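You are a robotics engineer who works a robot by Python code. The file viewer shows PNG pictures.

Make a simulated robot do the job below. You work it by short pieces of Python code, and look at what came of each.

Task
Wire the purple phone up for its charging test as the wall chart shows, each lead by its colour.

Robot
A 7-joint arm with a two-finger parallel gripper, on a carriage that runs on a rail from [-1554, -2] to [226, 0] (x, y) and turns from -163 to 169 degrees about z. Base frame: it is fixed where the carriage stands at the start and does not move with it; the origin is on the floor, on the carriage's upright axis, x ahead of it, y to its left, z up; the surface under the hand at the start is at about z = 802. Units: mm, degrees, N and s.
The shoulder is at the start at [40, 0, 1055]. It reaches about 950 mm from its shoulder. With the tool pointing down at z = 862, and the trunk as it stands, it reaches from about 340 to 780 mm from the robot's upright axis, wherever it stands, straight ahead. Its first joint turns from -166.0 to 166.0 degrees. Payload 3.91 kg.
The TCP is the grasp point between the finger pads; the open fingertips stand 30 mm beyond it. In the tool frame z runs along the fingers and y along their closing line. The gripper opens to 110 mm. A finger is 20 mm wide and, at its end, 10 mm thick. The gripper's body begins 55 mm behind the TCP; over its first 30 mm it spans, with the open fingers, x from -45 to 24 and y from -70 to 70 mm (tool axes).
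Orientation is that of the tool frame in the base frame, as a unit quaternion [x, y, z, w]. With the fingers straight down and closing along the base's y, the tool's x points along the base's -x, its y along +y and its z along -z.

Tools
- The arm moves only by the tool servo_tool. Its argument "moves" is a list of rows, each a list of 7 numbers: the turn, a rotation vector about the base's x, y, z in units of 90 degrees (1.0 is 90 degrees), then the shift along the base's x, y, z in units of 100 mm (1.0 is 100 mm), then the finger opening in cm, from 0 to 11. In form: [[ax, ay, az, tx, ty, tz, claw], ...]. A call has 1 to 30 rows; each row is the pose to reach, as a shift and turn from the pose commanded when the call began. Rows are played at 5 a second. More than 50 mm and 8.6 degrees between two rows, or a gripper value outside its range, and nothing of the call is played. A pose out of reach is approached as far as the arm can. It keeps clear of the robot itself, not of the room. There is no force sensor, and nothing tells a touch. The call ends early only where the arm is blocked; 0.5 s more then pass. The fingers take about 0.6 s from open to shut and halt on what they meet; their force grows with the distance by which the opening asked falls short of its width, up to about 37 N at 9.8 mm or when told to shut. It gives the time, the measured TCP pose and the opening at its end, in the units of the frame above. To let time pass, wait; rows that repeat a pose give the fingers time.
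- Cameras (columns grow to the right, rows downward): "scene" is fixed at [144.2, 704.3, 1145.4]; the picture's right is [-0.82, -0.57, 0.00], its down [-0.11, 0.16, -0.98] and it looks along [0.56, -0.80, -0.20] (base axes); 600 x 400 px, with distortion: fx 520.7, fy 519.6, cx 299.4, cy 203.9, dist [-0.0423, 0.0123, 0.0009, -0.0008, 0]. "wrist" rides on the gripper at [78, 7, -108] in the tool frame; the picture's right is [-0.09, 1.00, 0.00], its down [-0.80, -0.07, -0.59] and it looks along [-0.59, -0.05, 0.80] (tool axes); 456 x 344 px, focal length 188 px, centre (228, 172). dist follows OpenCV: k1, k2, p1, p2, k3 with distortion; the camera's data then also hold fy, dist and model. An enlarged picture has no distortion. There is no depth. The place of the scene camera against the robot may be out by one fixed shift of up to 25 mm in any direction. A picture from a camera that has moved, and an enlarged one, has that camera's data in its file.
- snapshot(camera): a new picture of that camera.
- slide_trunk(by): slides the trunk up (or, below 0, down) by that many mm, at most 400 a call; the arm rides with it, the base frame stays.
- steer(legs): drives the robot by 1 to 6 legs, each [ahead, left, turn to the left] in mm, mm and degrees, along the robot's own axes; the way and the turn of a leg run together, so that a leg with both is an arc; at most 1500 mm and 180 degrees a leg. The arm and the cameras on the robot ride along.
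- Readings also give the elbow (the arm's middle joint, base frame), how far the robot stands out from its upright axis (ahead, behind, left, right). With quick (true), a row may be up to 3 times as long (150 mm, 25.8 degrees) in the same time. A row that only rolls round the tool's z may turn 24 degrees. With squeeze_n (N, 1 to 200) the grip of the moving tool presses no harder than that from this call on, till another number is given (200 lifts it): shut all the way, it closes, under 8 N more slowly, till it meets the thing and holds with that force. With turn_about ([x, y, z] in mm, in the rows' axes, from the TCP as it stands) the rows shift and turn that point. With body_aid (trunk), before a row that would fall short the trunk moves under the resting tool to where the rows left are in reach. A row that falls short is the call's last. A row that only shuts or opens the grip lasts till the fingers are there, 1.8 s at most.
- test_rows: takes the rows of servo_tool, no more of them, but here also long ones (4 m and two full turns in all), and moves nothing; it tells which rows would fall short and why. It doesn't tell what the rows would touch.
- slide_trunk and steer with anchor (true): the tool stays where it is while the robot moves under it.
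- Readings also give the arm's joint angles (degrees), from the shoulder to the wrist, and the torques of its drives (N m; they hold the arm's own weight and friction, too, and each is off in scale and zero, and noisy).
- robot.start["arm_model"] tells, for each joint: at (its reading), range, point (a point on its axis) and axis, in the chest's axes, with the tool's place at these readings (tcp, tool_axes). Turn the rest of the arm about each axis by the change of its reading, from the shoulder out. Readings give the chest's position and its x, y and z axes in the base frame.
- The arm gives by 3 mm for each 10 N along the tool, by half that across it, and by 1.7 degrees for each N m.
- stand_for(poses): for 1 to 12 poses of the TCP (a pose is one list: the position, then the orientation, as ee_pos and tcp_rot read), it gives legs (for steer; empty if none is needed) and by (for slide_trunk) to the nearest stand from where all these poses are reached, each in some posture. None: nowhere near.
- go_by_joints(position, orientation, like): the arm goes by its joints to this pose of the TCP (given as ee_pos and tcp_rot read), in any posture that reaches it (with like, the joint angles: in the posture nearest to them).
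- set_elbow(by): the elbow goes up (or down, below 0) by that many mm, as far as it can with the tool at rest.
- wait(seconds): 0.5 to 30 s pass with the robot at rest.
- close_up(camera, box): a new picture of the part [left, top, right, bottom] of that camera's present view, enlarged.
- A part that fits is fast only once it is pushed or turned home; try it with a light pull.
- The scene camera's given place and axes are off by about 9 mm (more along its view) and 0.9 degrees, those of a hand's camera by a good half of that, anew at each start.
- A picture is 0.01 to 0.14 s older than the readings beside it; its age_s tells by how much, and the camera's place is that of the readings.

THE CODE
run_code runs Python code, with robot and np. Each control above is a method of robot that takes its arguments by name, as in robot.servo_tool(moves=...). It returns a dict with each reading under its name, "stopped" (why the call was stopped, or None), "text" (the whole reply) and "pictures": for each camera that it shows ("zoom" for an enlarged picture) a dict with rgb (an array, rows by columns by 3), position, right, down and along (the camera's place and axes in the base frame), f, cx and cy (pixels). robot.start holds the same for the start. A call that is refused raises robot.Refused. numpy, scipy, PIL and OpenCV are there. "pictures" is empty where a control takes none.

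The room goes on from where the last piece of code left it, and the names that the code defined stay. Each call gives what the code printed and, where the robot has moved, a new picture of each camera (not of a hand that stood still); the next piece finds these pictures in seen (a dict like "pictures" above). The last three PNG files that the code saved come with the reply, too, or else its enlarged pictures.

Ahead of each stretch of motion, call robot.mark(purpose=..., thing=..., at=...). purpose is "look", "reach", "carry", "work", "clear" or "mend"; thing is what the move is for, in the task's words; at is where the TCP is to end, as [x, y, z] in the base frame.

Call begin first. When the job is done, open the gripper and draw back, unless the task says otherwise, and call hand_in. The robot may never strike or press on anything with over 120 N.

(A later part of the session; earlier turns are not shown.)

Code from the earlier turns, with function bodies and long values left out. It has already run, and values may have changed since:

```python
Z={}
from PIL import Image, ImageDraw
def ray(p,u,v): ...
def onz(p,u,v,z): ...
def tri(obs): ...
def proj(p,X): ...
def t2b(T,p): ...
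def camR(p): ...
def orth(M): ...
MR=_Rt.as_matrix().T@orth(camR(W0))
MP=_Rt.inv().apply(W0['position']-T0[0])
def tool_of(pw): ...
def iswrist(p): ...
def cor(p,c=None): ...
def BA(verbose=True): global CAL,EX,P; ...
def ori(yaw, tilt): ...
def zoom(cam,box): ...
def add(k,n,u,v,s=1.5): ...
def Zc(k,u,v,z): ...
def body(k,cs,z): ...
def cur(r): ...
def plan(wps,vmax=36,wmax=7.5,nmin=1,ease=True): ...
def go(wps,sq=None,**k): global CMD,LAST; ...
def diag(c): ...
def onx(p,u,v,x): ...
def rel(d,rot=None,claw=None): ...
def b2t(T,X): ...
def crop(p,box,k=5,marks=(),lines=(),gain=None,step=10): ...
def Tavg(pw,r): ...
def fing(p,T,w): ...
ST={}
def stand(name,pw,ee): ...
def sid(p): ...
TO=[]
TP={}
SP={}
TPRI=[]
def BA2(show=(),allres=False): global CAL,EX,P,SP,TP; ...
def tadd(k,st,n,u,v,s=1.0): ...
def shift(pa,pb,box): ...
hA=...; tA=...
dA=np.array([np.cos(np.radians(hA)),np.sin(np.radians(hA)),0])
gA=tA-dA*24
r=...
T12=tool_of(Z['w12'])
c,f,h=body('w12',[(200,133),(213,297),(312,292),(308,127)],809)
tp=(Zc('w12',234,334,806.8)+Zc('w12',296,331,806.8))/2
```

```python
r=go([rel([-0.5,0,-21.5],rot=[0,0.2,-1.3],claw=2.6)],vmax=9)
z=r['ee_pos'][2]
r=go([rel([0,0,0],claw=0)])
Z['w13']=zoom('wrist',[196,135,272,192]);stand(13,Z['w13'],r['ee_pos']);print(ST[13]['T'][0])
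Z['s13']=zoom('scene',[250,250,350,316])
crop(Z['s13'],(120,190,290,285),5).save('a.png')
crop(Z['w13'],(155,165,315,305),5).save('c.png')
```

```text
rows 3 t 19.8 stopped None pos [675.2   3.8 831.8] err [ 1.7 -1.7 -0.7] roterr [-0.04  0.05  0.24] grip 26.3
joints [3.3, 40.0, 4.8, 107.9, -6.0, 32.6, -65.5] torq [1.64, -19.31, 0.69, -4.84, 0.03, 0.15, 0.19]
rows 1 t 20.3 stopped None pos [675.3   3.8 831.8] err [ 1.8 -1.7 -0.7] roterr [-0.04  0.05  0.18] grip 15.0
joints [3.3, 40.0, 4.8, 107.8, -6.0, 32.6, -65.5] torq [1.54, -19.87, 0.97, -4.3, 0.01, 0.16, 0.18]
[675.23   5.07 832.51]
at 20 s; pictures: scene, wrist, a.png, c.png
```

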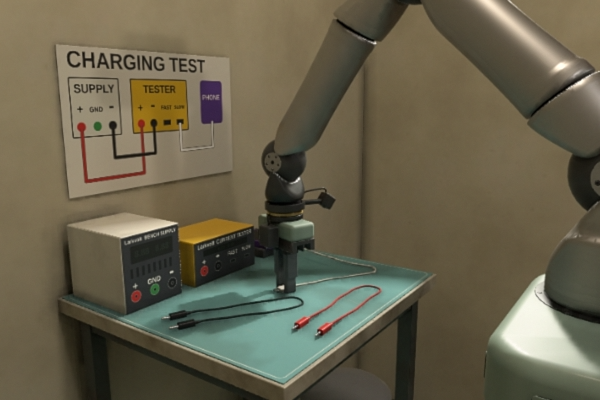

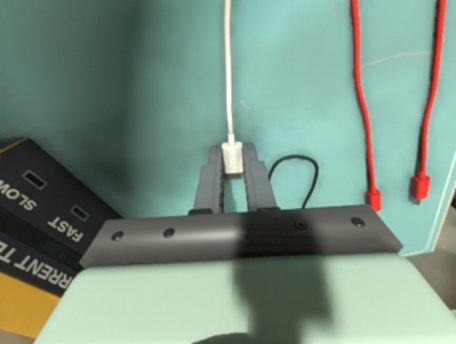

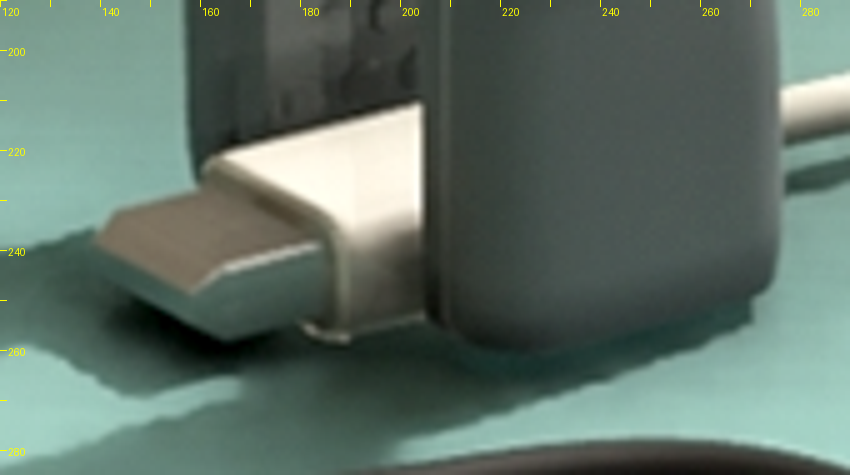

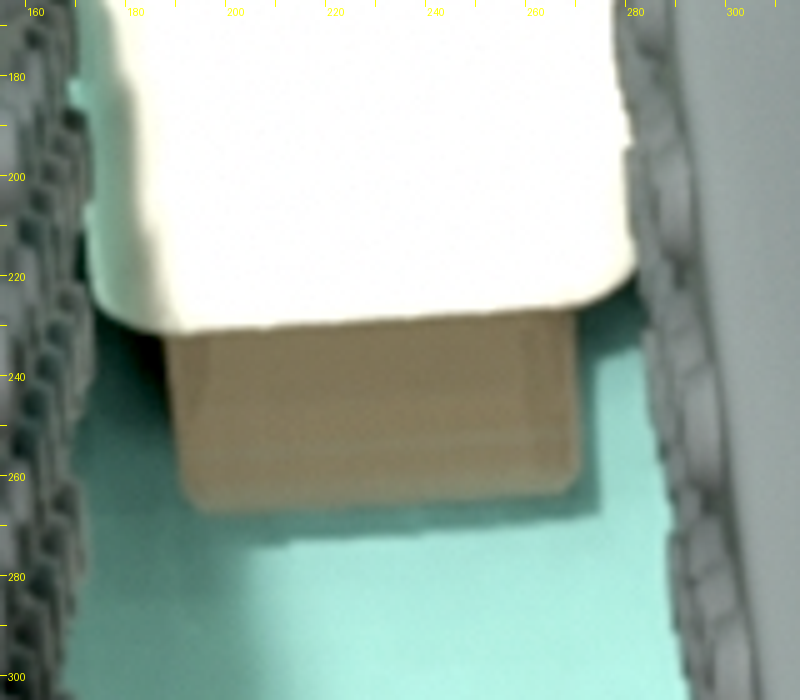

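```python
tadd('w13',13,'Al',194.5,267.7);tadd('w13',13,'Ar',268,263.2);tadd('s13',13,'Al',138.5,239);tadd('s13',13,'Ar',157.8,249)
tadd('s13',13,(-1,8.2),205,253.5,2)
TPRI.append(lambda T:[(T['Al'][2]-T['Ar'][2])/0.3])
BA2(show=['slow','Al','Ar'])
tip=(TP['Al']+TP['Ar'])/2+[0,0,0.9];print(tip)
tgt=P['slow']-ori(0,0).apply(tip);print(tgt)
robot.mark(purpose='carry',thing='white lead, tester plug',at=[float(a) for a in tgt])
r=go([([678,3,858],ori(68,0),0),([725,-28,868],ori(30,0),0),([765,tgt[1],tgt[2]+2],ori(1,0),0),(tgt+[-7,0,-0.6],ori(0,0),0)],vmax=25)
Z['w14']=zoom('wrist',[196,135,272,192]);stand(14,Z['w14'],r['ee_pos']);print(ST[14]['T'][0])
Z['s14']=zoom('scene',[215,220,315,286])
crop(Z['s14'],(150,160,320,255),5).save('a.png')
crop(Z['w14'],(155,200,315,340),5).save('c.png')
```

```text
cal [-3.96 -3.93 -0.8  -0.01 -0.02  0.11 -1.76  3.78 -3.   -0.28 -0.6   0.03] ex [ 9.33 29.97] cost 22.0
slow [814.51 -50.24 828.36] [0.59 0.51 0.71] [0.5, 0.2, 0.5, 0.1, 0.3]
tool Al [-23.88  -5.73  25.98] [0.35 0.19 0.64] [0.3, 0.7]
tool Ar [-23.98   5.27  25.91] [0.35 0.19 0.64] [0.1, 0.3]
fing [0.6, 0.7, 0.8, 0.5, 0.4, 0.4, 0.7, 0.6, 0.7, 0.9, 0.4, 0.5, 0.4, 0.6, 0.6, 0.4, 0.9, 0.4]
last stand [675.04   4.28 832.11] [-0.22 -0.16 -0.04 -0.01  0.01  0.  ] [ 0.09  0.32 70.86]
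[-23.93  -0.23  26.84]
[790.58 -50.01 855.21]
rows 12 t 23.2 stopped None pos [785.  -52.7 854.2] err [ 1.42 -2.69 -0.41] roterr [0.34 0.   0.  ] grip 15.0
joints [-2.8, 50.4, -12.1, 82.2, 12.9, 48.8, -13.6] torq [1.93, -23.88, -0.88, -5.9, 0.08, 0.12, 0.1]
[785.54 -51.18 853.9 ]
at 23 s; pictures: scene, wrist, a.png, c.png
```

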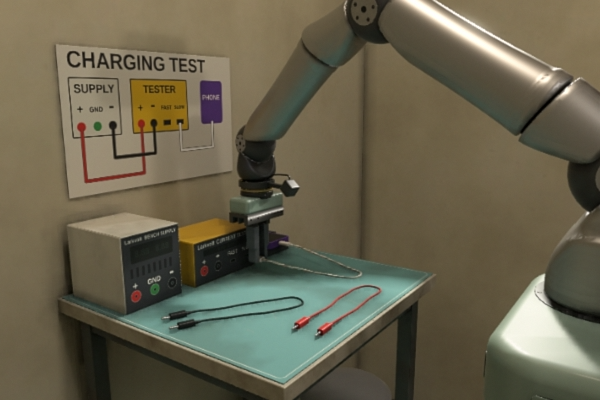

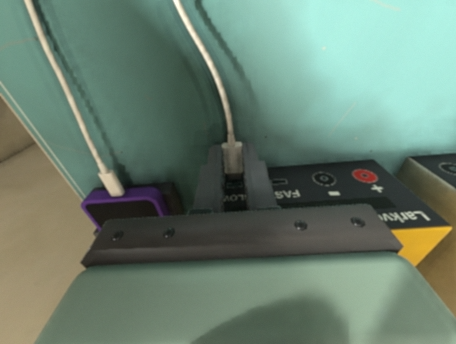

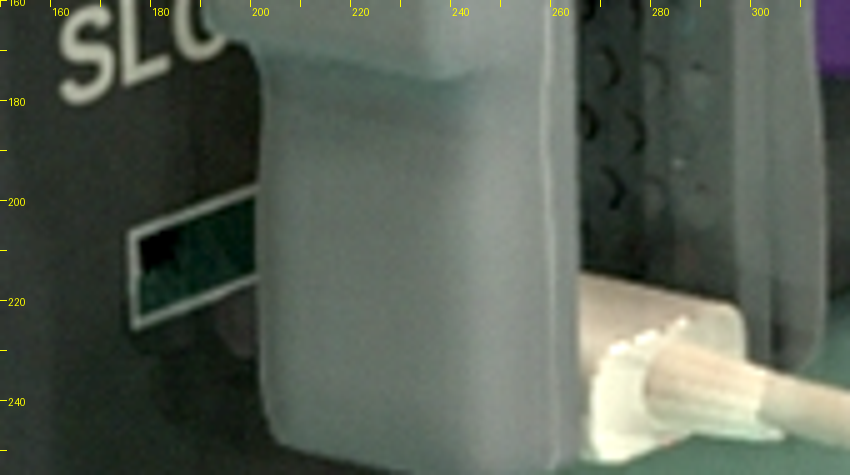

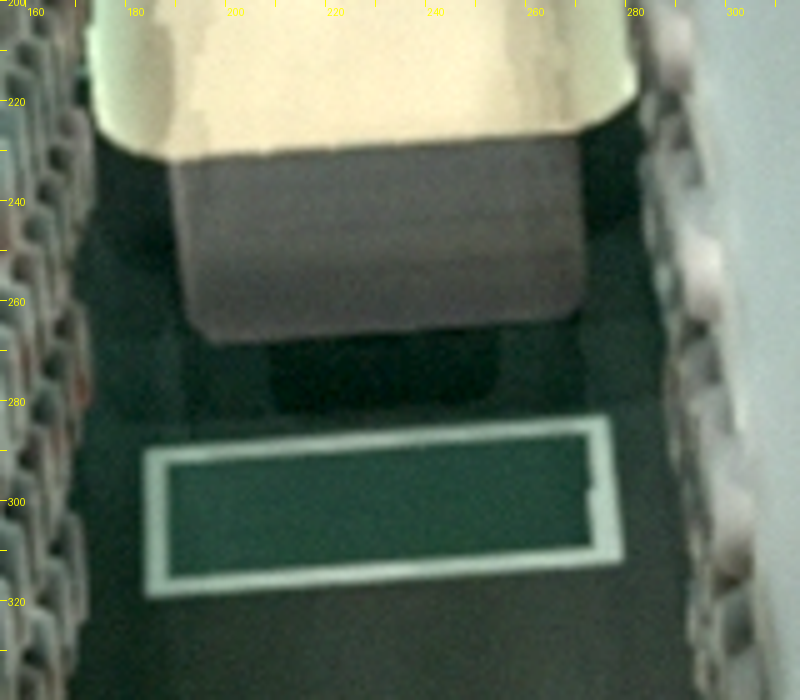

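```python
cs=[(183.6,289.6),(277,282.8),(280,312.4),(184,319.8)]
add('w14','slow',*diag(cs),0.7)
for n,a,b,c in [('slowTL',cs[2],(175.5,205.8),(277,239)),('slowBL',cs[1],(176,226.2),None)]:
    add('w14',n,*a,1);add('s14',n,*b,0.7)
add('w2slow','slowTL',239,254,2.5);add('w2slow','slowBL',277,239,2.5)
tadd('w14',14,'Al',195.3,268.8);tadd('w14',14,'Ar',268.2,263.6);tadd('s14',14,'Ar',193,222,1.5);tadd('s14',14,(1,8.2),266,251,2)
BA2(show=['slow','slowTL','slowBL','Al','Ar'])
tip=(TP['Al']+TP['Ar'])/2+[0,0,0.9];print('tip',tip,'base',t2b(SP[14],tip),'port-tip',P['slow']-t2b(SP[14],tip))
crop(Z['s14'],(150,180,320,275),5,marks=[proj(cor(Z['s14']),t2b(SP[14],TP[n])) for n in('Al','Ar')]+fing(Z['s14'],SP[14],16.4),gain=0.6).save('a.png')
```

```text
cal [-3.81 -4.03 -1.07 -0.04 -0.07  0.1  -2.1   4.33 -3.59 -0.25 -0.57  0.06] ex [ 9.38 29.98] cost 30.0
slow [815.43 -51.24 828.1 ] [0.51 0.48 0.68] [0.4, 0.3, 0.6, 0.3, 0.4, 0.3]
slowBL [815.44 -44.02 824.62] [0.5  0.48 0.68] [0.1, 0.2, 0.1]
slowTL [815.32 -44.   831.75] [0.51 0.47 0.67] [0.4, 0.6, 0.4]
tool Al [-24.09  -5.69  26.11] [0.33 0.16 0.62] [0.6, 0.8, 0.8]
tool Ar [-24.15   5.31  26.1 ] [0.32 0.16 0.62] [0.2, 0.5, 0.3, 1.2]
fing [0.7, 1.1, 1.1, 0.8, 0.3, 0.4, 0.8, 0.6, 0.6, 1.0, 0.4, 0.6, 0.3, 0.6, 0.6, 0.6, 1.0, 0.2, 0.7]
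last stand [784.84 -50.8  853.57] [-0.43  1.14 -0.48  0.02  0.03  0.03] [ 0.38 -0.15  0.05]
tip [-24.12  -0.19  27.01] base [809.03 -50.79 826.62] port-tip [ 6.4  -0.45  1.48]
at 23 s; pictures: a.png
```

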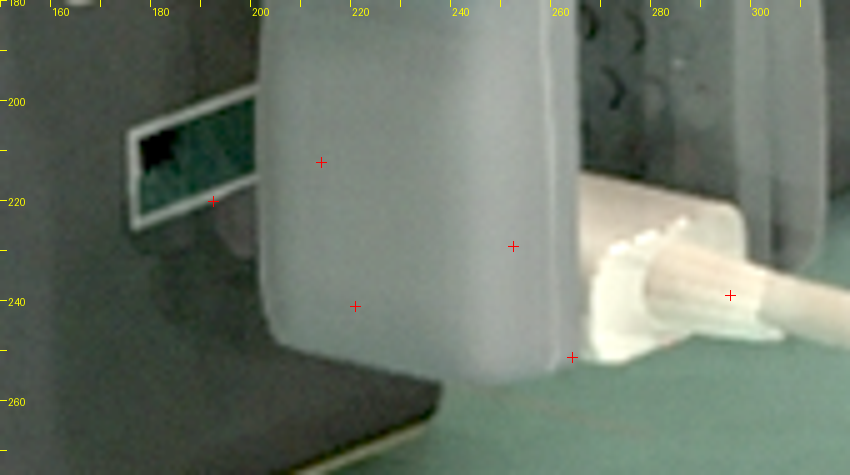

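```python
robot.mark(purpose='work',thing='white lead, tester plug into SLOW',at=[800,-51.2,855.1])
r=go([rel([3.5,-0.3,1.6],rot=[-0.3,0,0]),rel([8.7,-0.3,1.6],rot=[-0.3,0,0])],vmax=2.5,ease=False)
Z['w15']=zoom('wrist',[196,135,272,192]);print(tool_of(Z['w15'])[0])
Z['s15']=zoom('scene',[215,220,315,286])
crop(Z['s15'],(130,170,300,265),5).save('a.png')
crop(Z['w15'],(155,180,315,320),5).save('c.png')
```

```text
rows 4 t 24.2 stopped None pos [793.  -50.8 855.9] err [ 0.72 -0.49 -0.31] roterr [-0.16  0.23  0.11] grip 15.0
joints [-3.2, 51.5, -12.6, 79.7, 12.3, 50.3, -12.8] torq [1.43, -25.28, -1.22, -6.48, 0.05, 0.04, 0.12]
[792.52 -50.69 855.66]
at 24 s; pictures: scene, wrist, a.png, c.png
```

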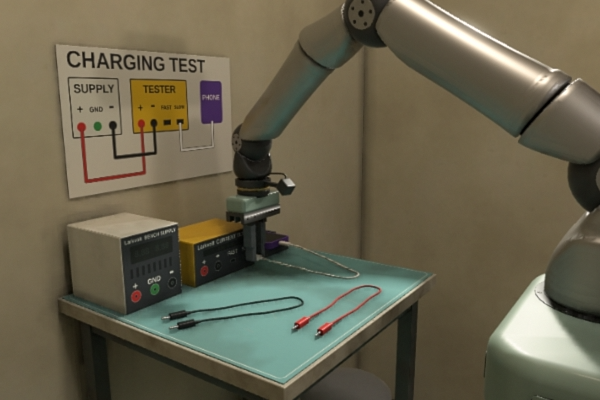

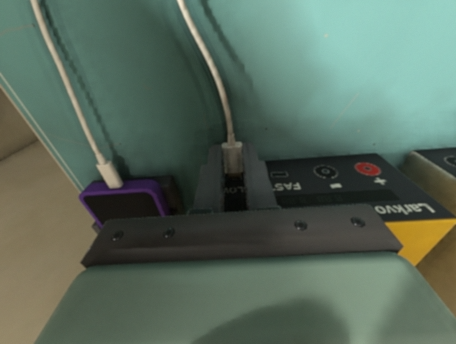

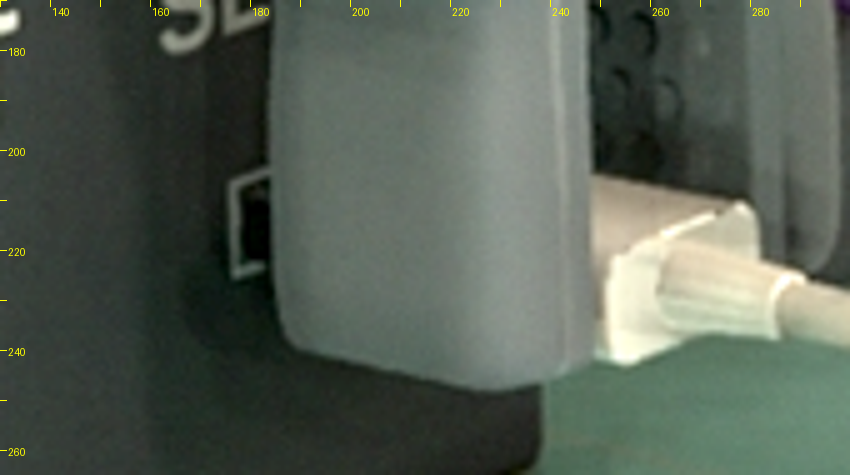

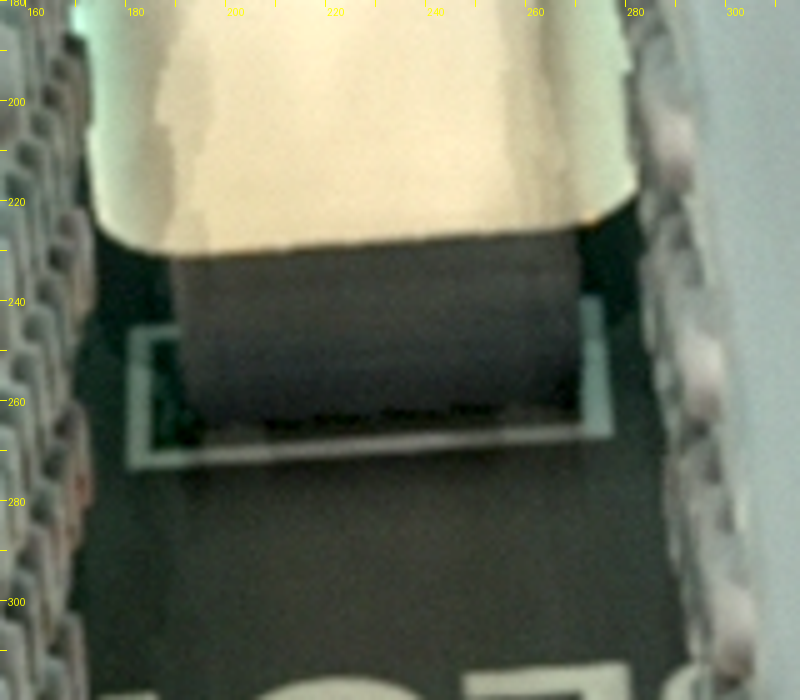

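```python
r=go([rel([11.5,-0.4,-0.3])],vmax=3,ease=False)
Z['w16']=zoom('wrist',[196,135,272,192]);print(tool_of(Z['w16'])[0])
Z['s16']=zoom('scene',[215,220,315,286])
print('tester',shift(Z['s15'],Z['s16'],(60,170,120,260)))
crop(Z['s16'],(130,170,300,265),5).save('a.png')
crop(Z['w16'],(155,180,315,320),5).save('c.png')
```

```text
rows 4 t 25.2 stopped None pos [800.4 -51.8 856.5] err [-3.38 -1.09  0.59] roterr [-0.04  0.8  -0.12] grip 15.0
joints [-3.0, 52.9, -12.6, 76.7, 12.2, 52.4, -12.3] torq [1.27, -25.89, -0.91, -10.1, 0.38, -2.04, 0.19]
[801.28 -51.56 854.75]
tester (array([-0.01, -0.  ], dtype=float32), 1.0)
at 25 s; pictures: scene, wrist, a.png, c.png
```

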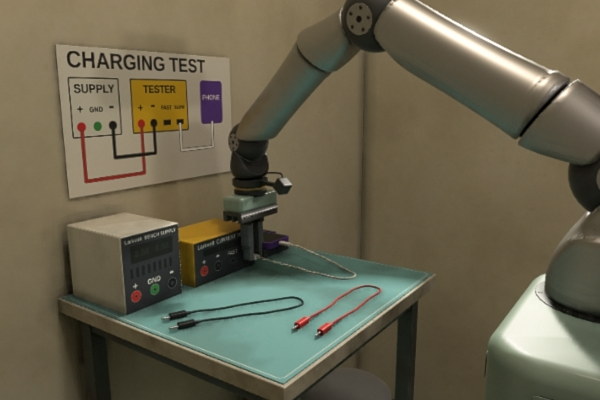

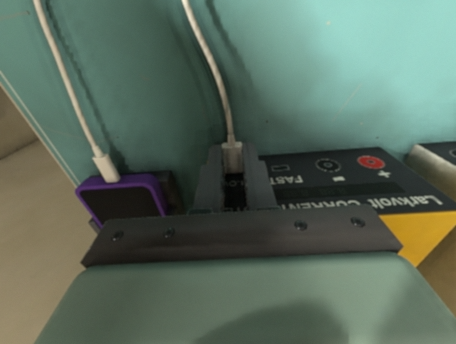

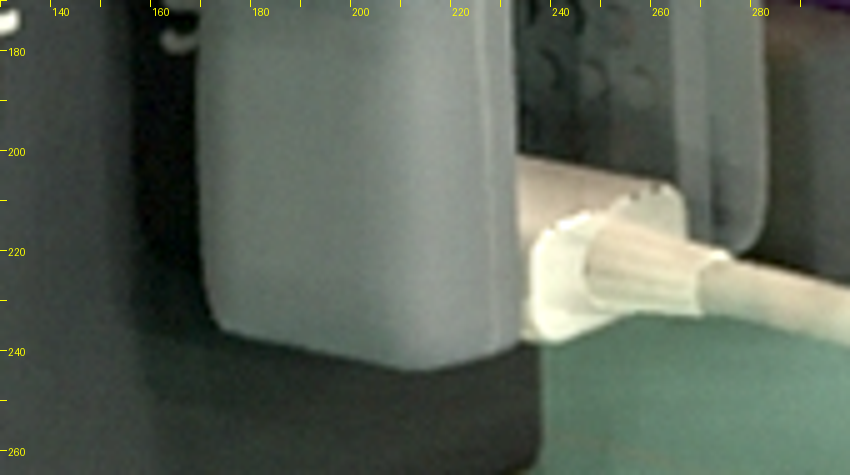

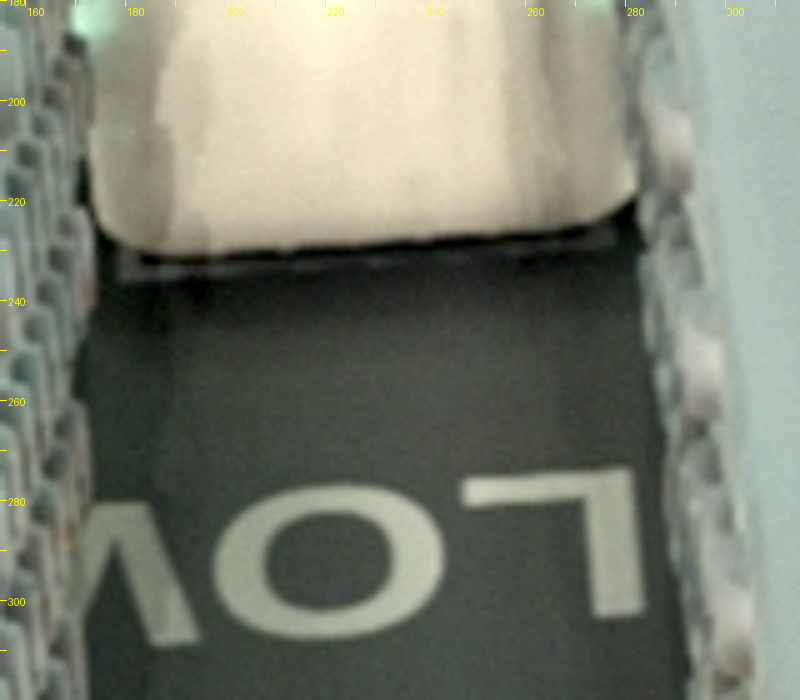

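```python
r=go([rel([4.2,0,0])],vmax=2,ease=False)
Z['w17']=zoom('wrist',[196,135,272,192]);print(tool_of(Z['w17'])[0])
Z['s17']=zoom('scene',[215,220,315,286])
print('tester',shift(Z['s15'],Z['s17'],(60,170,120,260)),'plug',shift(Z['s16'],Z['s17'],(238,205,275,240)),'text',shift(Z['w16'],Z['w17'],(190,268,285,312)))
crop(Z['w17'],(155,180,315,320),5).save('c.png')
```

```text
rows 3 t 26.0 stopped None pos [800.9 -51.9 856.7] err [-7.08 -1.19  0.79] roterr [ 0.07  1.6  -0.  ] grip 15.0
joints [-2.9, 53.6, -12.7, 75.6, 12.1, 53.8, -12.2] torq [1.25, -28.7, -0.91, -14.8, 0.71, -4.82, 0.19]
[801.86 -50.77 855.48]
tester (array([-0.01, -0.  ], dtype=float32), 1.0) plug (array([-3.88, -1.82], dtype=float32), 0.97) text (array([-0.74, -9.42], dtype=float32), 0.98)
at 26 s; pictures: scene, wrist, c.png
```

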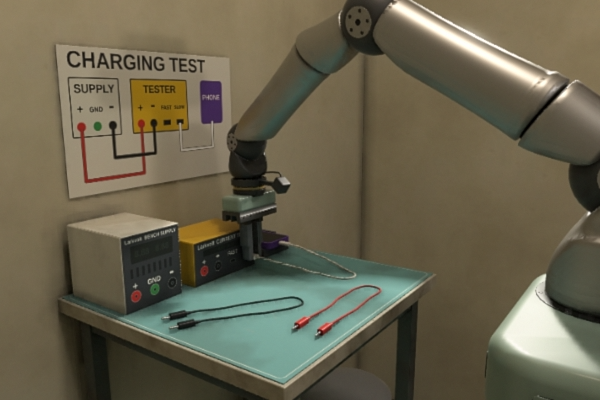

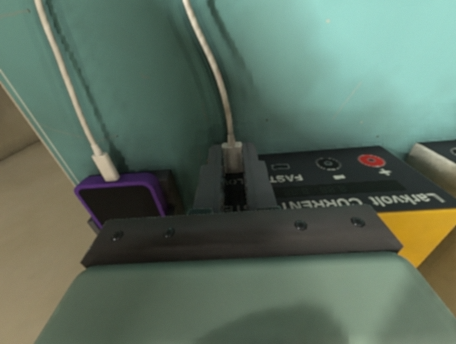

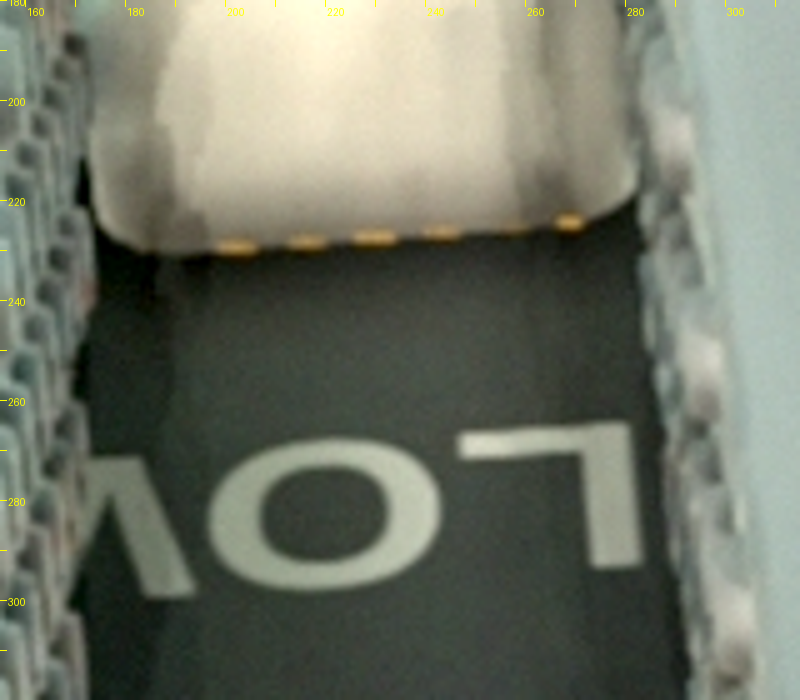

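```python
r=go([rel([-10,0,0])],vmax=4,ease=False)
Z['w18']=zoom('wrist',[196,135,272,192])
Z['s18']=zoom('scene',[215,220,315,286])
print('tester',shift(Z['s15'],Z['s18'],(60,170,120,260)),'plug',shift(Z['s17'],Z['s18'],(236,205,272,238)),'text',shift(Z['w17'],Z['w18'],(190,260,285,302)))
crop(Z['w18'],(155,180,315,320),5).save('c.png')
Z['sB']=zoom('scene',[150,290,250,356])
Z['sB'].keys(); Image.fromarray(Z['sB']['rgb']).save('a.png')
```

```text
rows 3 t 26.8 stopped None pos [800.1 -51.8 856.3] err [ 2.12 -1.09  0.39] roterr [-0.16  0.    0.  ] grip 15.0
joints [-3.0, 52.3, -12.5, 77.9, 12.2, 51.1, -12.5] torq [1.27, -25.64, -1.41, -5.65, 0.0, 1.14, 0.1]
tester (array([-0., -0.], dtype=float32), 1.0) plug (array([0.02, 1.63], dtype=float32), 0.96) text (array([0.14, 1.88], dtype=float32), 0.99)
at 27 s; pictures: scene, wrist, c.png, a.png
```

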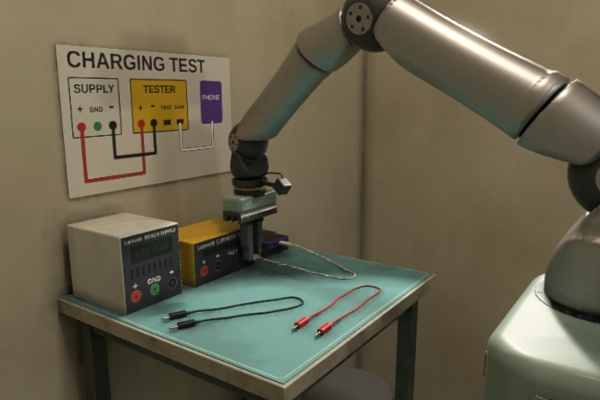

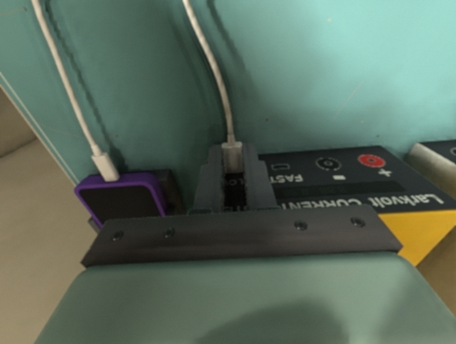

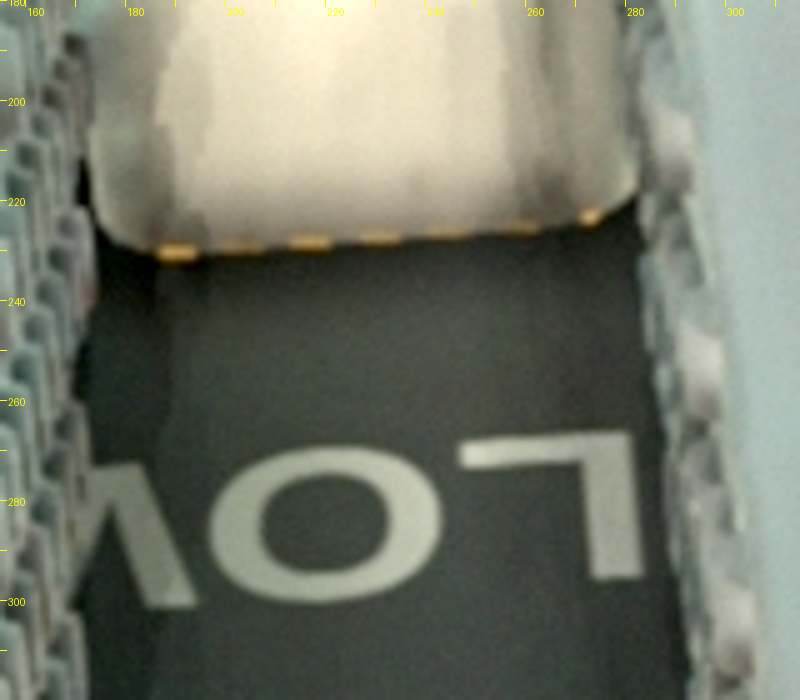

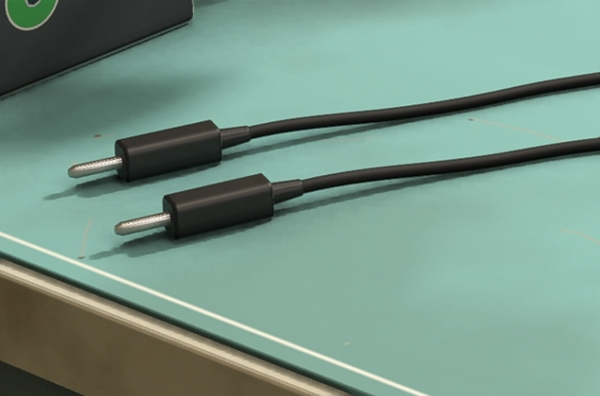

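```python
TAB=801.6
def hd(h): return np.array([np.cos(np.radians(h)),np.sin(np.radians(h)),0])
def grasp_pose(front,h,tilt,d=15,clr=0.8):
    G=np.array([front[0],front[1],TAB+5])-hd(h)*d;Rg=ori(h,tilt);t=np.radians(tilt)
    zt=TAB+clr+30*np.cos(t)+9.3*np.sin(t);k=(zt-G[2])/np.cos(t)
    return G-k*Rg.apply([0,0,1]),Rg
for uv in [(68,174),(115,229.5)]: print(Zc('sB',*uv,TAB+5))
print(P['b1tip'],P['b2tip'])
c,f,h=body('w1blk',[(181,221),(254,245),(243,274),(171,249)],810)
gp,gR=grasp_pose(P['b1tip']-hd(h)*14,h,12);print(gp)
robot.mark(purpose='clear',thing='white lead, tester plug',at=[793,-51,888])
r=go([rel([1.3,0,0],claw=2.9)])
robot.mark(purpose='reach',thing='black lead, first plug',at=[float(a) for a in gp])
r=go([([792,-50,886],ori(0,0),2.9),([738,60,900],ori(30,5),2.8),(gp+[-4,-12,45],ori(h-3,12),2.8),(gp+[0,0,24],gR,2.8)],vmax=34)
Z['w19']=zoom('wrist',[190,115,266,172]);stand(19,Z['w19'],r['ee_pos'])
Z['s19']=zoom('scene',[150,275,250,341])
Z['w19b']=zoom('wrist',[20,60,200,200])
```

```text
[751.65 223.57 806.6 ]
[715.85 238.77 806.6 ]
[752.78 221.98 806.52] [716.66 237.68 806.26]
centre [741.49 196.74 810.  ] front [746.88 209.19 810.  ] len 27.1 wid 10.1 head 66.6
[738.97 190.08 833.68]
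rows 1 t 27.6 stopped None pos [800.9 -51.3 856.2] err [ 1.62 -0.59  0.29] roterr [-0.16 -0.11  0.  ] grip 29.1
joints [-3.1, 52.3, -12.5, 77.9, 12.2, 51.1, -12.5] torq [1.8, -23.81, -1.19, -6.38, -0.01, 0.22, 0.14]
rows 12 t 30.6 stopped None pos [743.  190.2 859.2] err [4.03 0.12 1.52] roterr [-0.23  0.03  0.11] grip 29.1
joints [-8.4, 45.2, 10.0, 92.6, 3.8, 35.2, -54.6] torq [1.73, -22.85, 1.82, -5.47, 0.2, -0.02, 0.18]
at 31 s; pictures: scene, wrist, 110_zoom.png, 111_zoom.png, 112_zoom.png
```

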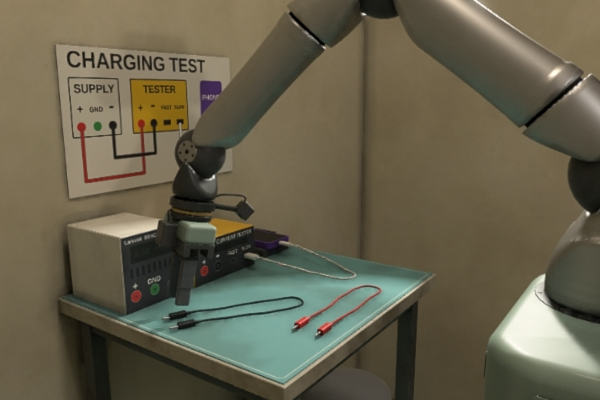

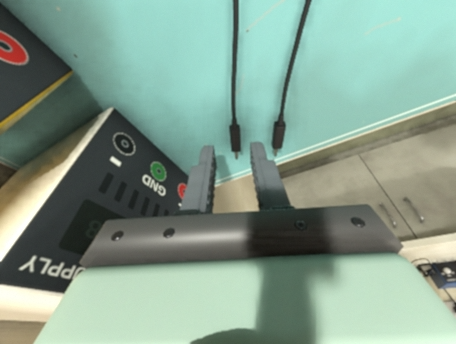

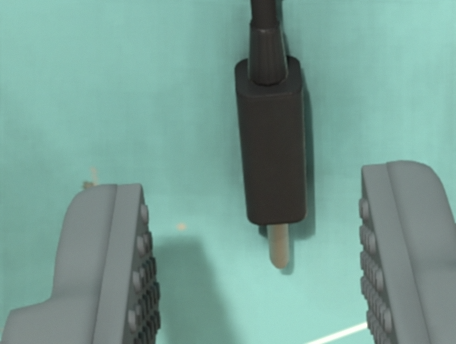

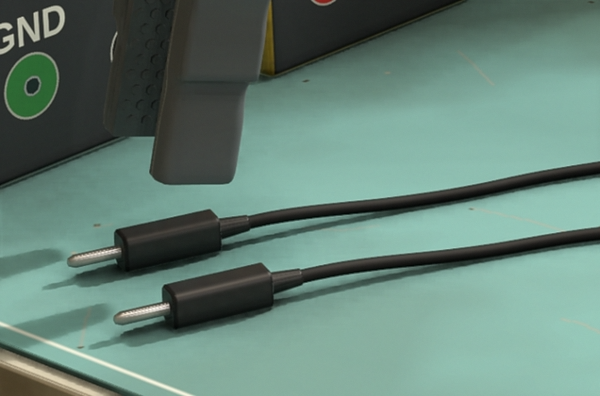

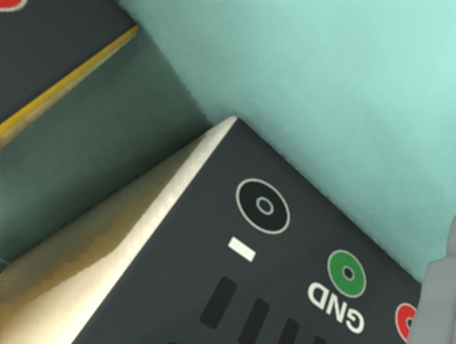

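```python
add('w19b','sup-',264.5,206,1.5);add('w19b','supG',347.5,273.5,1.5)
add('w19','b1tip',279.5,267,2);add('s19','b1tip',67.5,263.5,1);add('s19','b2tip',113.5,319.5,1);add('s19','supG',32,86,1)
add('w19','sp4',88,186,1.5);add('s19','sp4',97,225.5,1);add('w1blk','sp4',196,329,1.5)
TO+=[(Z['w19'],19,(1,-15.05),142,183,3),(Z['w19'],19,(1,15.05),362,166,3)]
BA2(show=['sup-','sup+','supG','b1tip','b2tip','sp4','tes-','tes+'])
def Zs(k,st,u,v,z):
    p=dict(Z[k]);T=SP[st];Rc=T[1].as_matrix()@MR
    p['position']=T[0]+T[1].apply(MP);p['right'],p['down'],p['along']=Rc.T
    return onz(cor(p),u,v,z)
Q=np.array([Zs('w19',19,u,v,811.3) for u,v in [(236,96),(248,222),(305,218),(303,92)]]);f=(Q[1]+Q[2])/2;b=(Q[0]+Q[3])/2
h=np.degrees(np.arctan2(*(f-b)[1::-1]));print(f,b,h,np.linalg.norm(f-b),np.linalg.norm(P['b1tip'][:2]-f[:2]))
gp,gR=grasp_pose(f,h,12);print(gp,gp-SP[19][0],np.degrees((gR*SP[19][1].inv()).as_rotvec()))
```

```text
cal [-4.07 -3.9  -1.54 -0.03  0.01  0.12 -1.93  3.69 -3.72 -0.28 -0.58  0.11] ex [ 9.42 29.85] cost 35.9
b1tip [752.85 222.8  806.58] [0.5  0.5  0.76] [1.1, 0.8, 0.1, 0.7, 0.8]
b2tip [716.64 238.51 806.57] [0.6  0.54 0.81] [0.8, 0.9, 0.5, 0.5]
sp4 [774.45 194.9  801.58] [0.52 0.46 0.77] [0.4, 0.2, 1.1]
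sup+ [815.42 219.18 828.39] [1.01 0.75 0.9 ] [0.2, 0.4, 0.3]
sup- [814.62 144.01 828.39] [0.86 0.54 0.9 ] [0.5, 0.2, 0.8, 0.4]
supG [814.89 181.68 828.48] [0.71 0.52 0.77] [0.3, 0.1, 0.7, 0.5, 0.2]
tes+ [815.64  66.85 828.32] [0.63 0.59 0.73] [0.2, 0.0, 0.3, 0.1]
tes- [815.74  30.77 828.18] [0.65 0.56 0.83] [0.2, 0.3, 0.7, 0.2]
fing [1.1, 1.5, 1.4, 1.4, 0.2, 0.5, 0.7, 0.7, 0.7, 0.9, 0.6, 0.6, 0.5, 0.5, 0.6, 0.6, 0.8, 0.2, 0.7, 0.4, 0.2]
last stand [741.69 189.53 858.44] [ 0.03 -0.7  -0.2  -0.05 -0.   -0.01] [  6.91 -10.62  66.39]
[746.96 209.04 811.3 ] [736.97 186.71 811.3 ] 65.89029759524811 24.45950653018135 14.96442070197178
[738.48 190.09 833.68] [ -3.21   0.57 -24.76] [ 0.05  0.04 -0.75]
at 31 s; pictures: none, as the robot has not moved
```

```python
r=go([rel([-2.6,0.8,-12],rot=[0,0,-0.6],claw=2.4),rel([-2.8,0.8,-24.3],rot=[0,0,-0.6],claw=2.2)],vmax=9)
r=go([rel([0,0,0],claw=0)])
Z['w20']=zoom('wrist',[196,135,272,192]);stand(20,Z['w20'],r['ee_pos']);print(ST[20]['T'][0])
Z['s20']=zoom('scene',[150,275,250,341])
crop(Z['s20'],(50,200,220,295),5).save('a.png')
crop(Z['w20'],(155,165,315,305),5).save('c.png')
```

```text
rows 3 t 31.9 stopped None pos [739.5 189.4 832.9] err [ 3.33 -1.48 -0.48] roterr [-0.15 -0.02  0.29] grip 22.0
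joints [-8.6, 47.3, 9.9, 93.5, 3.8, 32.1, -54.4] torq [1.82, -22.78, 1.83, -5.34, 0.11, 0.04, 0.14]
rows 1 t 32.5 stopped None pos [739.5 189.3 833. ] err [ 3.33 -1.58 -0.38] roterr [-0.15 -0.02  0.29] grip 8.5
joints [-8.6, 47.3, 9.9, 93.5, 3.8, 32.1, -54.4] torq [1.49, -22.32, 1.81, -5.25, 0.12, 0.07, 0.16]
[737.83 190.61 833.88]
at 33 s; pictures: scene, wrist, a.png, c.png
```

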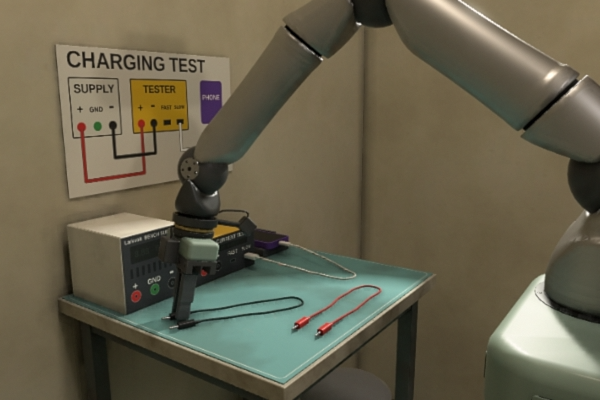

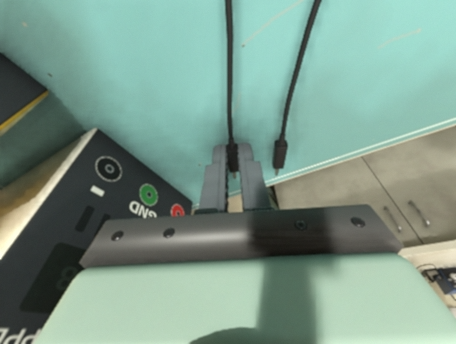

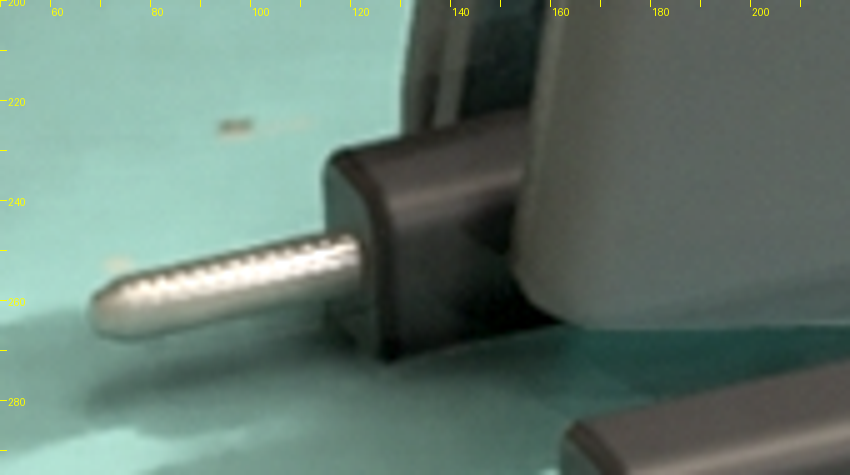

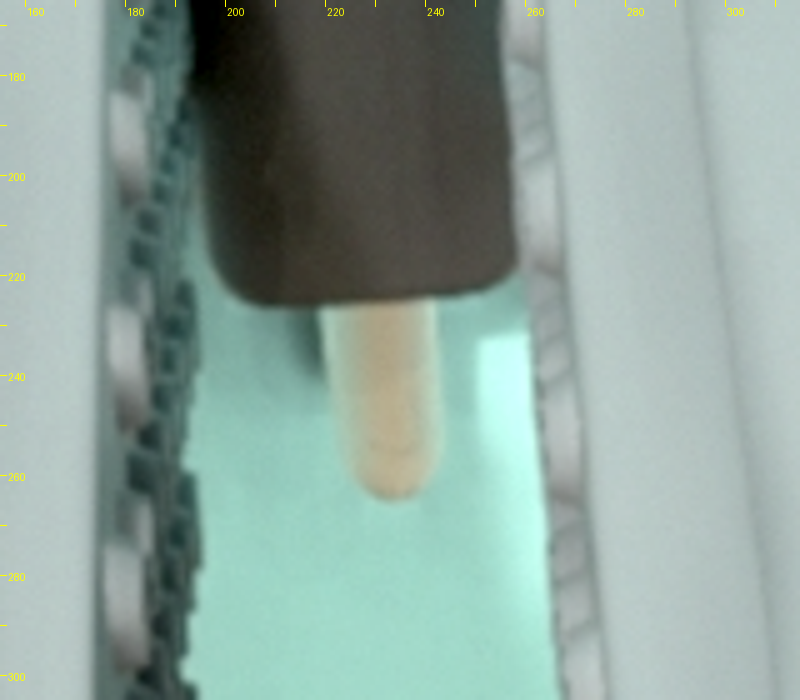

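```python
tadd('w20',20,'B1',233,254.5);tadd('s20',20,'B1',75.5,261)
add('s20','sp4',97,225.3,1)
BA2(show=['B1','tes-'])
tip=TP['B1'];Rg=ori(0,12)
tgt=P['tes-']-Rg.apply(tip);print(tgt)
BIAS=np.array([1.7,-1.2,0.2])
robot.mark(purpose='carry',thing='black lead, first plug',at=[float(a) for a in tgt])
r=go([([733,186,862],ori(62,12),0),([735,105,878],ori(30,12),0),([755,tgt[1]+3,tgt[2]+4],ori(1,12),0),(tgt+[-7.5,0,0]-BIAS,Rg,0)],vmax=26)
Z['w21']=zoom('wrist',[196,135,272,192]);stand(21,Z['w21'],r['ee_pos']);print(ST[21]['T'][0])
Z['s21']=zoom('scene',[180,235,280,301])
crop(Z['s21'],(190,150,360,245),5).save('a.png')
crop(Z['w21'],(155,200,315,340),5).save('c.png')
```

```text
cal [-4.08 -3.92 -1.56 -0.04  0.01  0.13 -2.18  3.49 -3.65 -0.29 -0.57  0.14] ex [ 9.42 29.83] cost 36.3
tes- [815.75  30.76 828.27] [0.65 0.56 0.83] [0.2, 0.3, 0.7, 0.1]
tool B1 [-27.56   0.03  33.05] [0.52 0.2  0.77] [0.2, 0.3]
fing [1.1, 1.5, 1.4, 1.4, 0.2, 0.5, 0.7, 0.7, 0.7, 0.8, 0.6, 0.6, 0.5, 0.6, 0.6, 0.6, 0.8, 0.2, 0.7, 0.4, 0.2]
last stand [738.49 189.87 833.25] [-0.17 -0.09 -0.18 -0.01  0.01  0.01] [  6.83 -10.75  65.72]
[781.92  30.73 854.86]
rows 11 t 35.3 stopped None pos [775.2  30.2 854. ] err [ 2.48 -1.73 -0.66] roterr [0.1  0.07 0.13] grip 8.5
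joints [-12.1, 44.5, -12.5, 95.4, 16.2, 29.8, -9.2] torq [1.95, -22.42, -0.83, -5.55, 0.1, -0.08, 0.1]
[775.14  30.65 853.48]
at 35 s; pictures: scene, wrist, a.png, c.png
```

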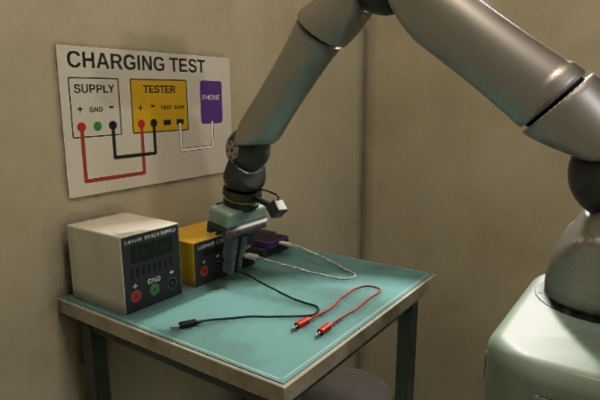

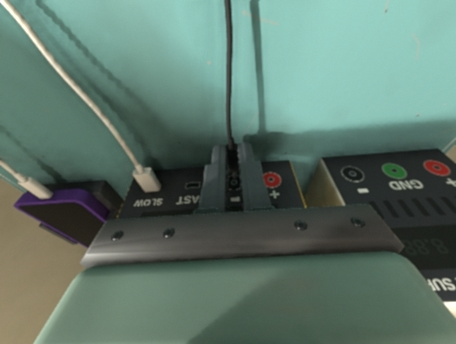

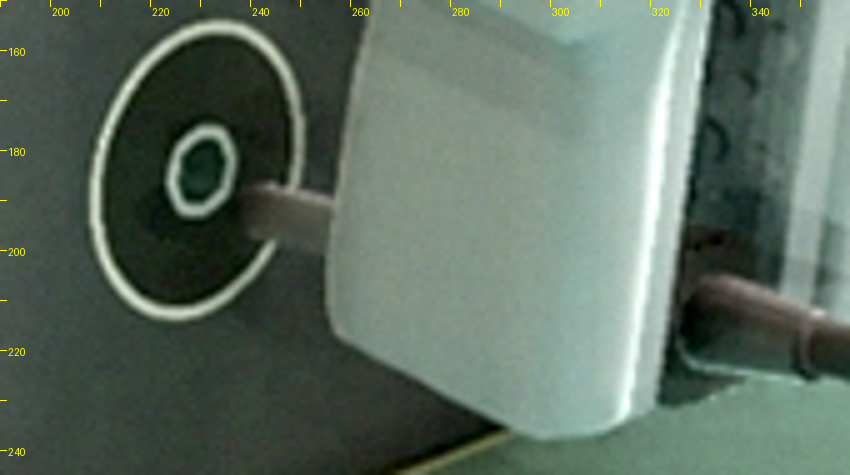

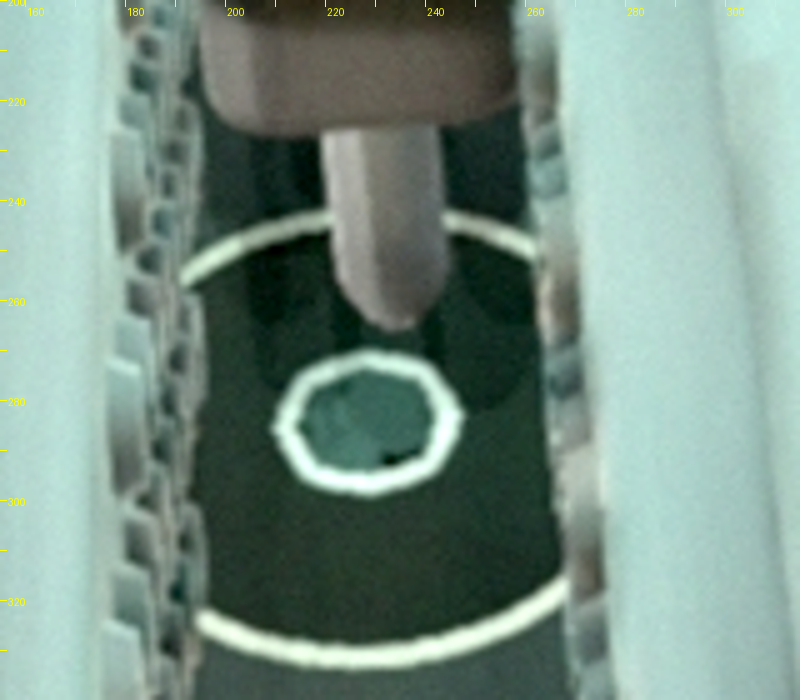

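```python
add('w21','tes-',228.6,284.2,0.7);add('s21','tes-',230.3,184,0.5)
tadd('w21',21,'B1',233.3,255.3,0.7);tadd('s21',21,'B1',243.5,192,0.7)
BA2(show=['B1','tes-'])
print('port-tip',P['tes-']-t2b(SP[21],TP['B1']))
def local(wk,sk,sock_w,sock_s,tip_w,tip_s):
    a=tri([(cor(Z[wk]),*sock_w),(cor(Z[sk]),*sock_s)]);b=tri([(cor(Z[wk]),*tip_w),(cor(Z[sk]),*tip_s)]);print('local',a[0]-b[0],a[1],b[1]);return a[0]-b[0]
local('w21','s21',(228.6,284.2),(230.3,184),(233.3,255.3),(243.5,192))
```

```text
cal [-4.   -3.95 -1.55 -0.05 -0.01  0.14 -2.52  3.48 -3.31 -0.29 -0.54  0.14] ex [ 9.42 29.85] cost 40.3
tes- [815.64  30.   828.2 ] [0.48 0.38 0.62] [0.9, 0.3, 0.8, 0.8, 0.8, 0.8]
tool B1 [-27.54   0.05  32.96] [0.42 0.15 0.67] [0.3, 0.4, 0.9, 1.1]
fing [1.0, 1.5, 1.5, 1.4, 0.2, 0.4, 0.8, 0.7, 0.7, 0.8, 0.5, 0.7, 0.4, 0.6, 0.6, 0.6, 0.9, 0.2, 0.6, 0.5, 0.2]
last stand [775.35  31.1  853.9 ] [ 0.18  0.68  0.16  0.02 -0.02  0.03] [  0.03 -12.03  -0.09]
port-tip [ 6.48 -1.12  0.79]
local [ 6.54 -1.12  0.88] [0.4, 0.4] [0.1, 0.1]
at 35 s; pictures: none, as the robot has not moved
```

```python
robot.mark(purpose='work',thing='black lead into tester −',at=[794.5,30,854.7])
r=go([rel([3,-1.2,0.7]),rel([9.5,-1.2,0.7])],vmax=2.5,ease=False)
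Z['w22']=zoom('wrist',[196,135,272,192]);print(tool_of(Z['w22'])[0])
Z['s22']=zoom('scene',[180,235,280,301])
crop(Z['s22'],(190,150,360,245),5).save('a.png')
crop(Z['w22'],(155,180,315,320),5).save('c.png')
```

```text
rows 4 t 36.4 stopped None pos [783.6  30.5 854.8] err [ 1.38 -0.23 -0.56] roterr [0.1  0.18 0.13] grip 8.5
joints [-11.8, 45.4, -12.5, 93.3, 16.1, 31.1, -9.2] torq [2.44, -21.7, -1.86, -6.7, -0.04, -0.47, 0.19]
[783.13  29.26 856.21]
at 36 s; pictures: scene, wrist, a.png, c.png
```

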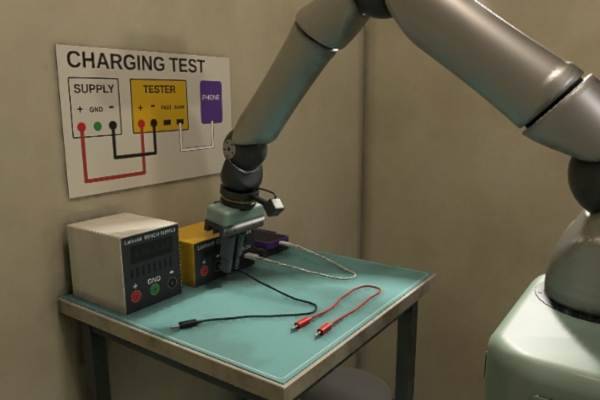

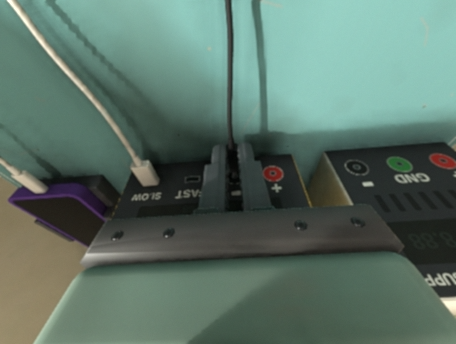

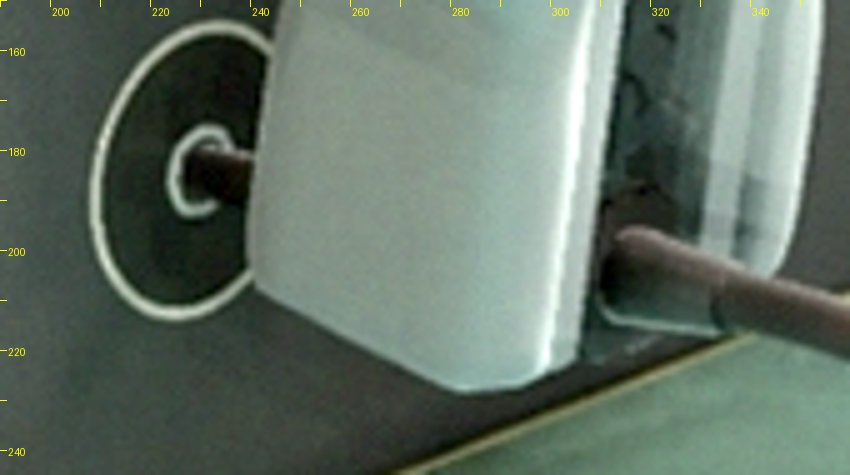

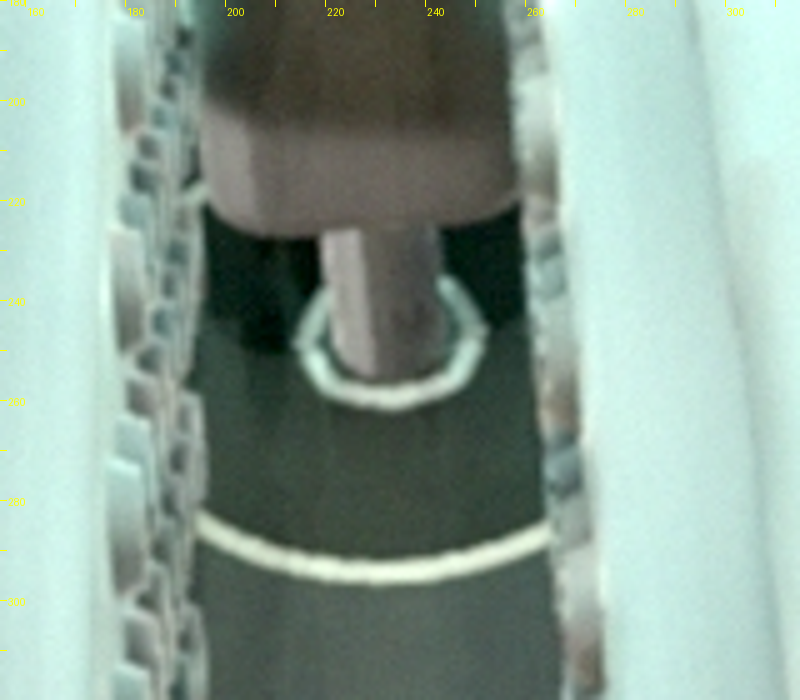

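```python
r=go([rel([16,0,-0.2])],vmax=3.5,ease=False)
Z['w23']=zoom('wrist',[196,135,272,192]);print(tool_of(Z['w23'])[0])
Z['s23']=zoom('scene',[180,235,280,301])
print('tester',shift(Z['s22'],Z['s23'],(110,170,180,250)))
crop(Z['s23'],(170,150,340,245),5).save('a.png')
crop(Z['w23'],(155,180,315,320),5).save('c.png')
```

```text
rows 5 t 37.8 stopped None pos [793.2  29.9 856.1] err [-5.02 -0.83  0.94] roterr [0.11 0.86 0.01] grip 8.5
joints [-12.5, 47.1, -13.9, 90.1, 17.4, 33.6, -9.8] torq [1.92, -23.02, -1.64, -11.37, 0.34, -2.94, 0.14]
[792.63  29.37 855.96]
tester (array([-0.  , -0.01], dtype=float32), 0.99)
at 38 s; pictures: scene, wrist, a.png, c.png
```

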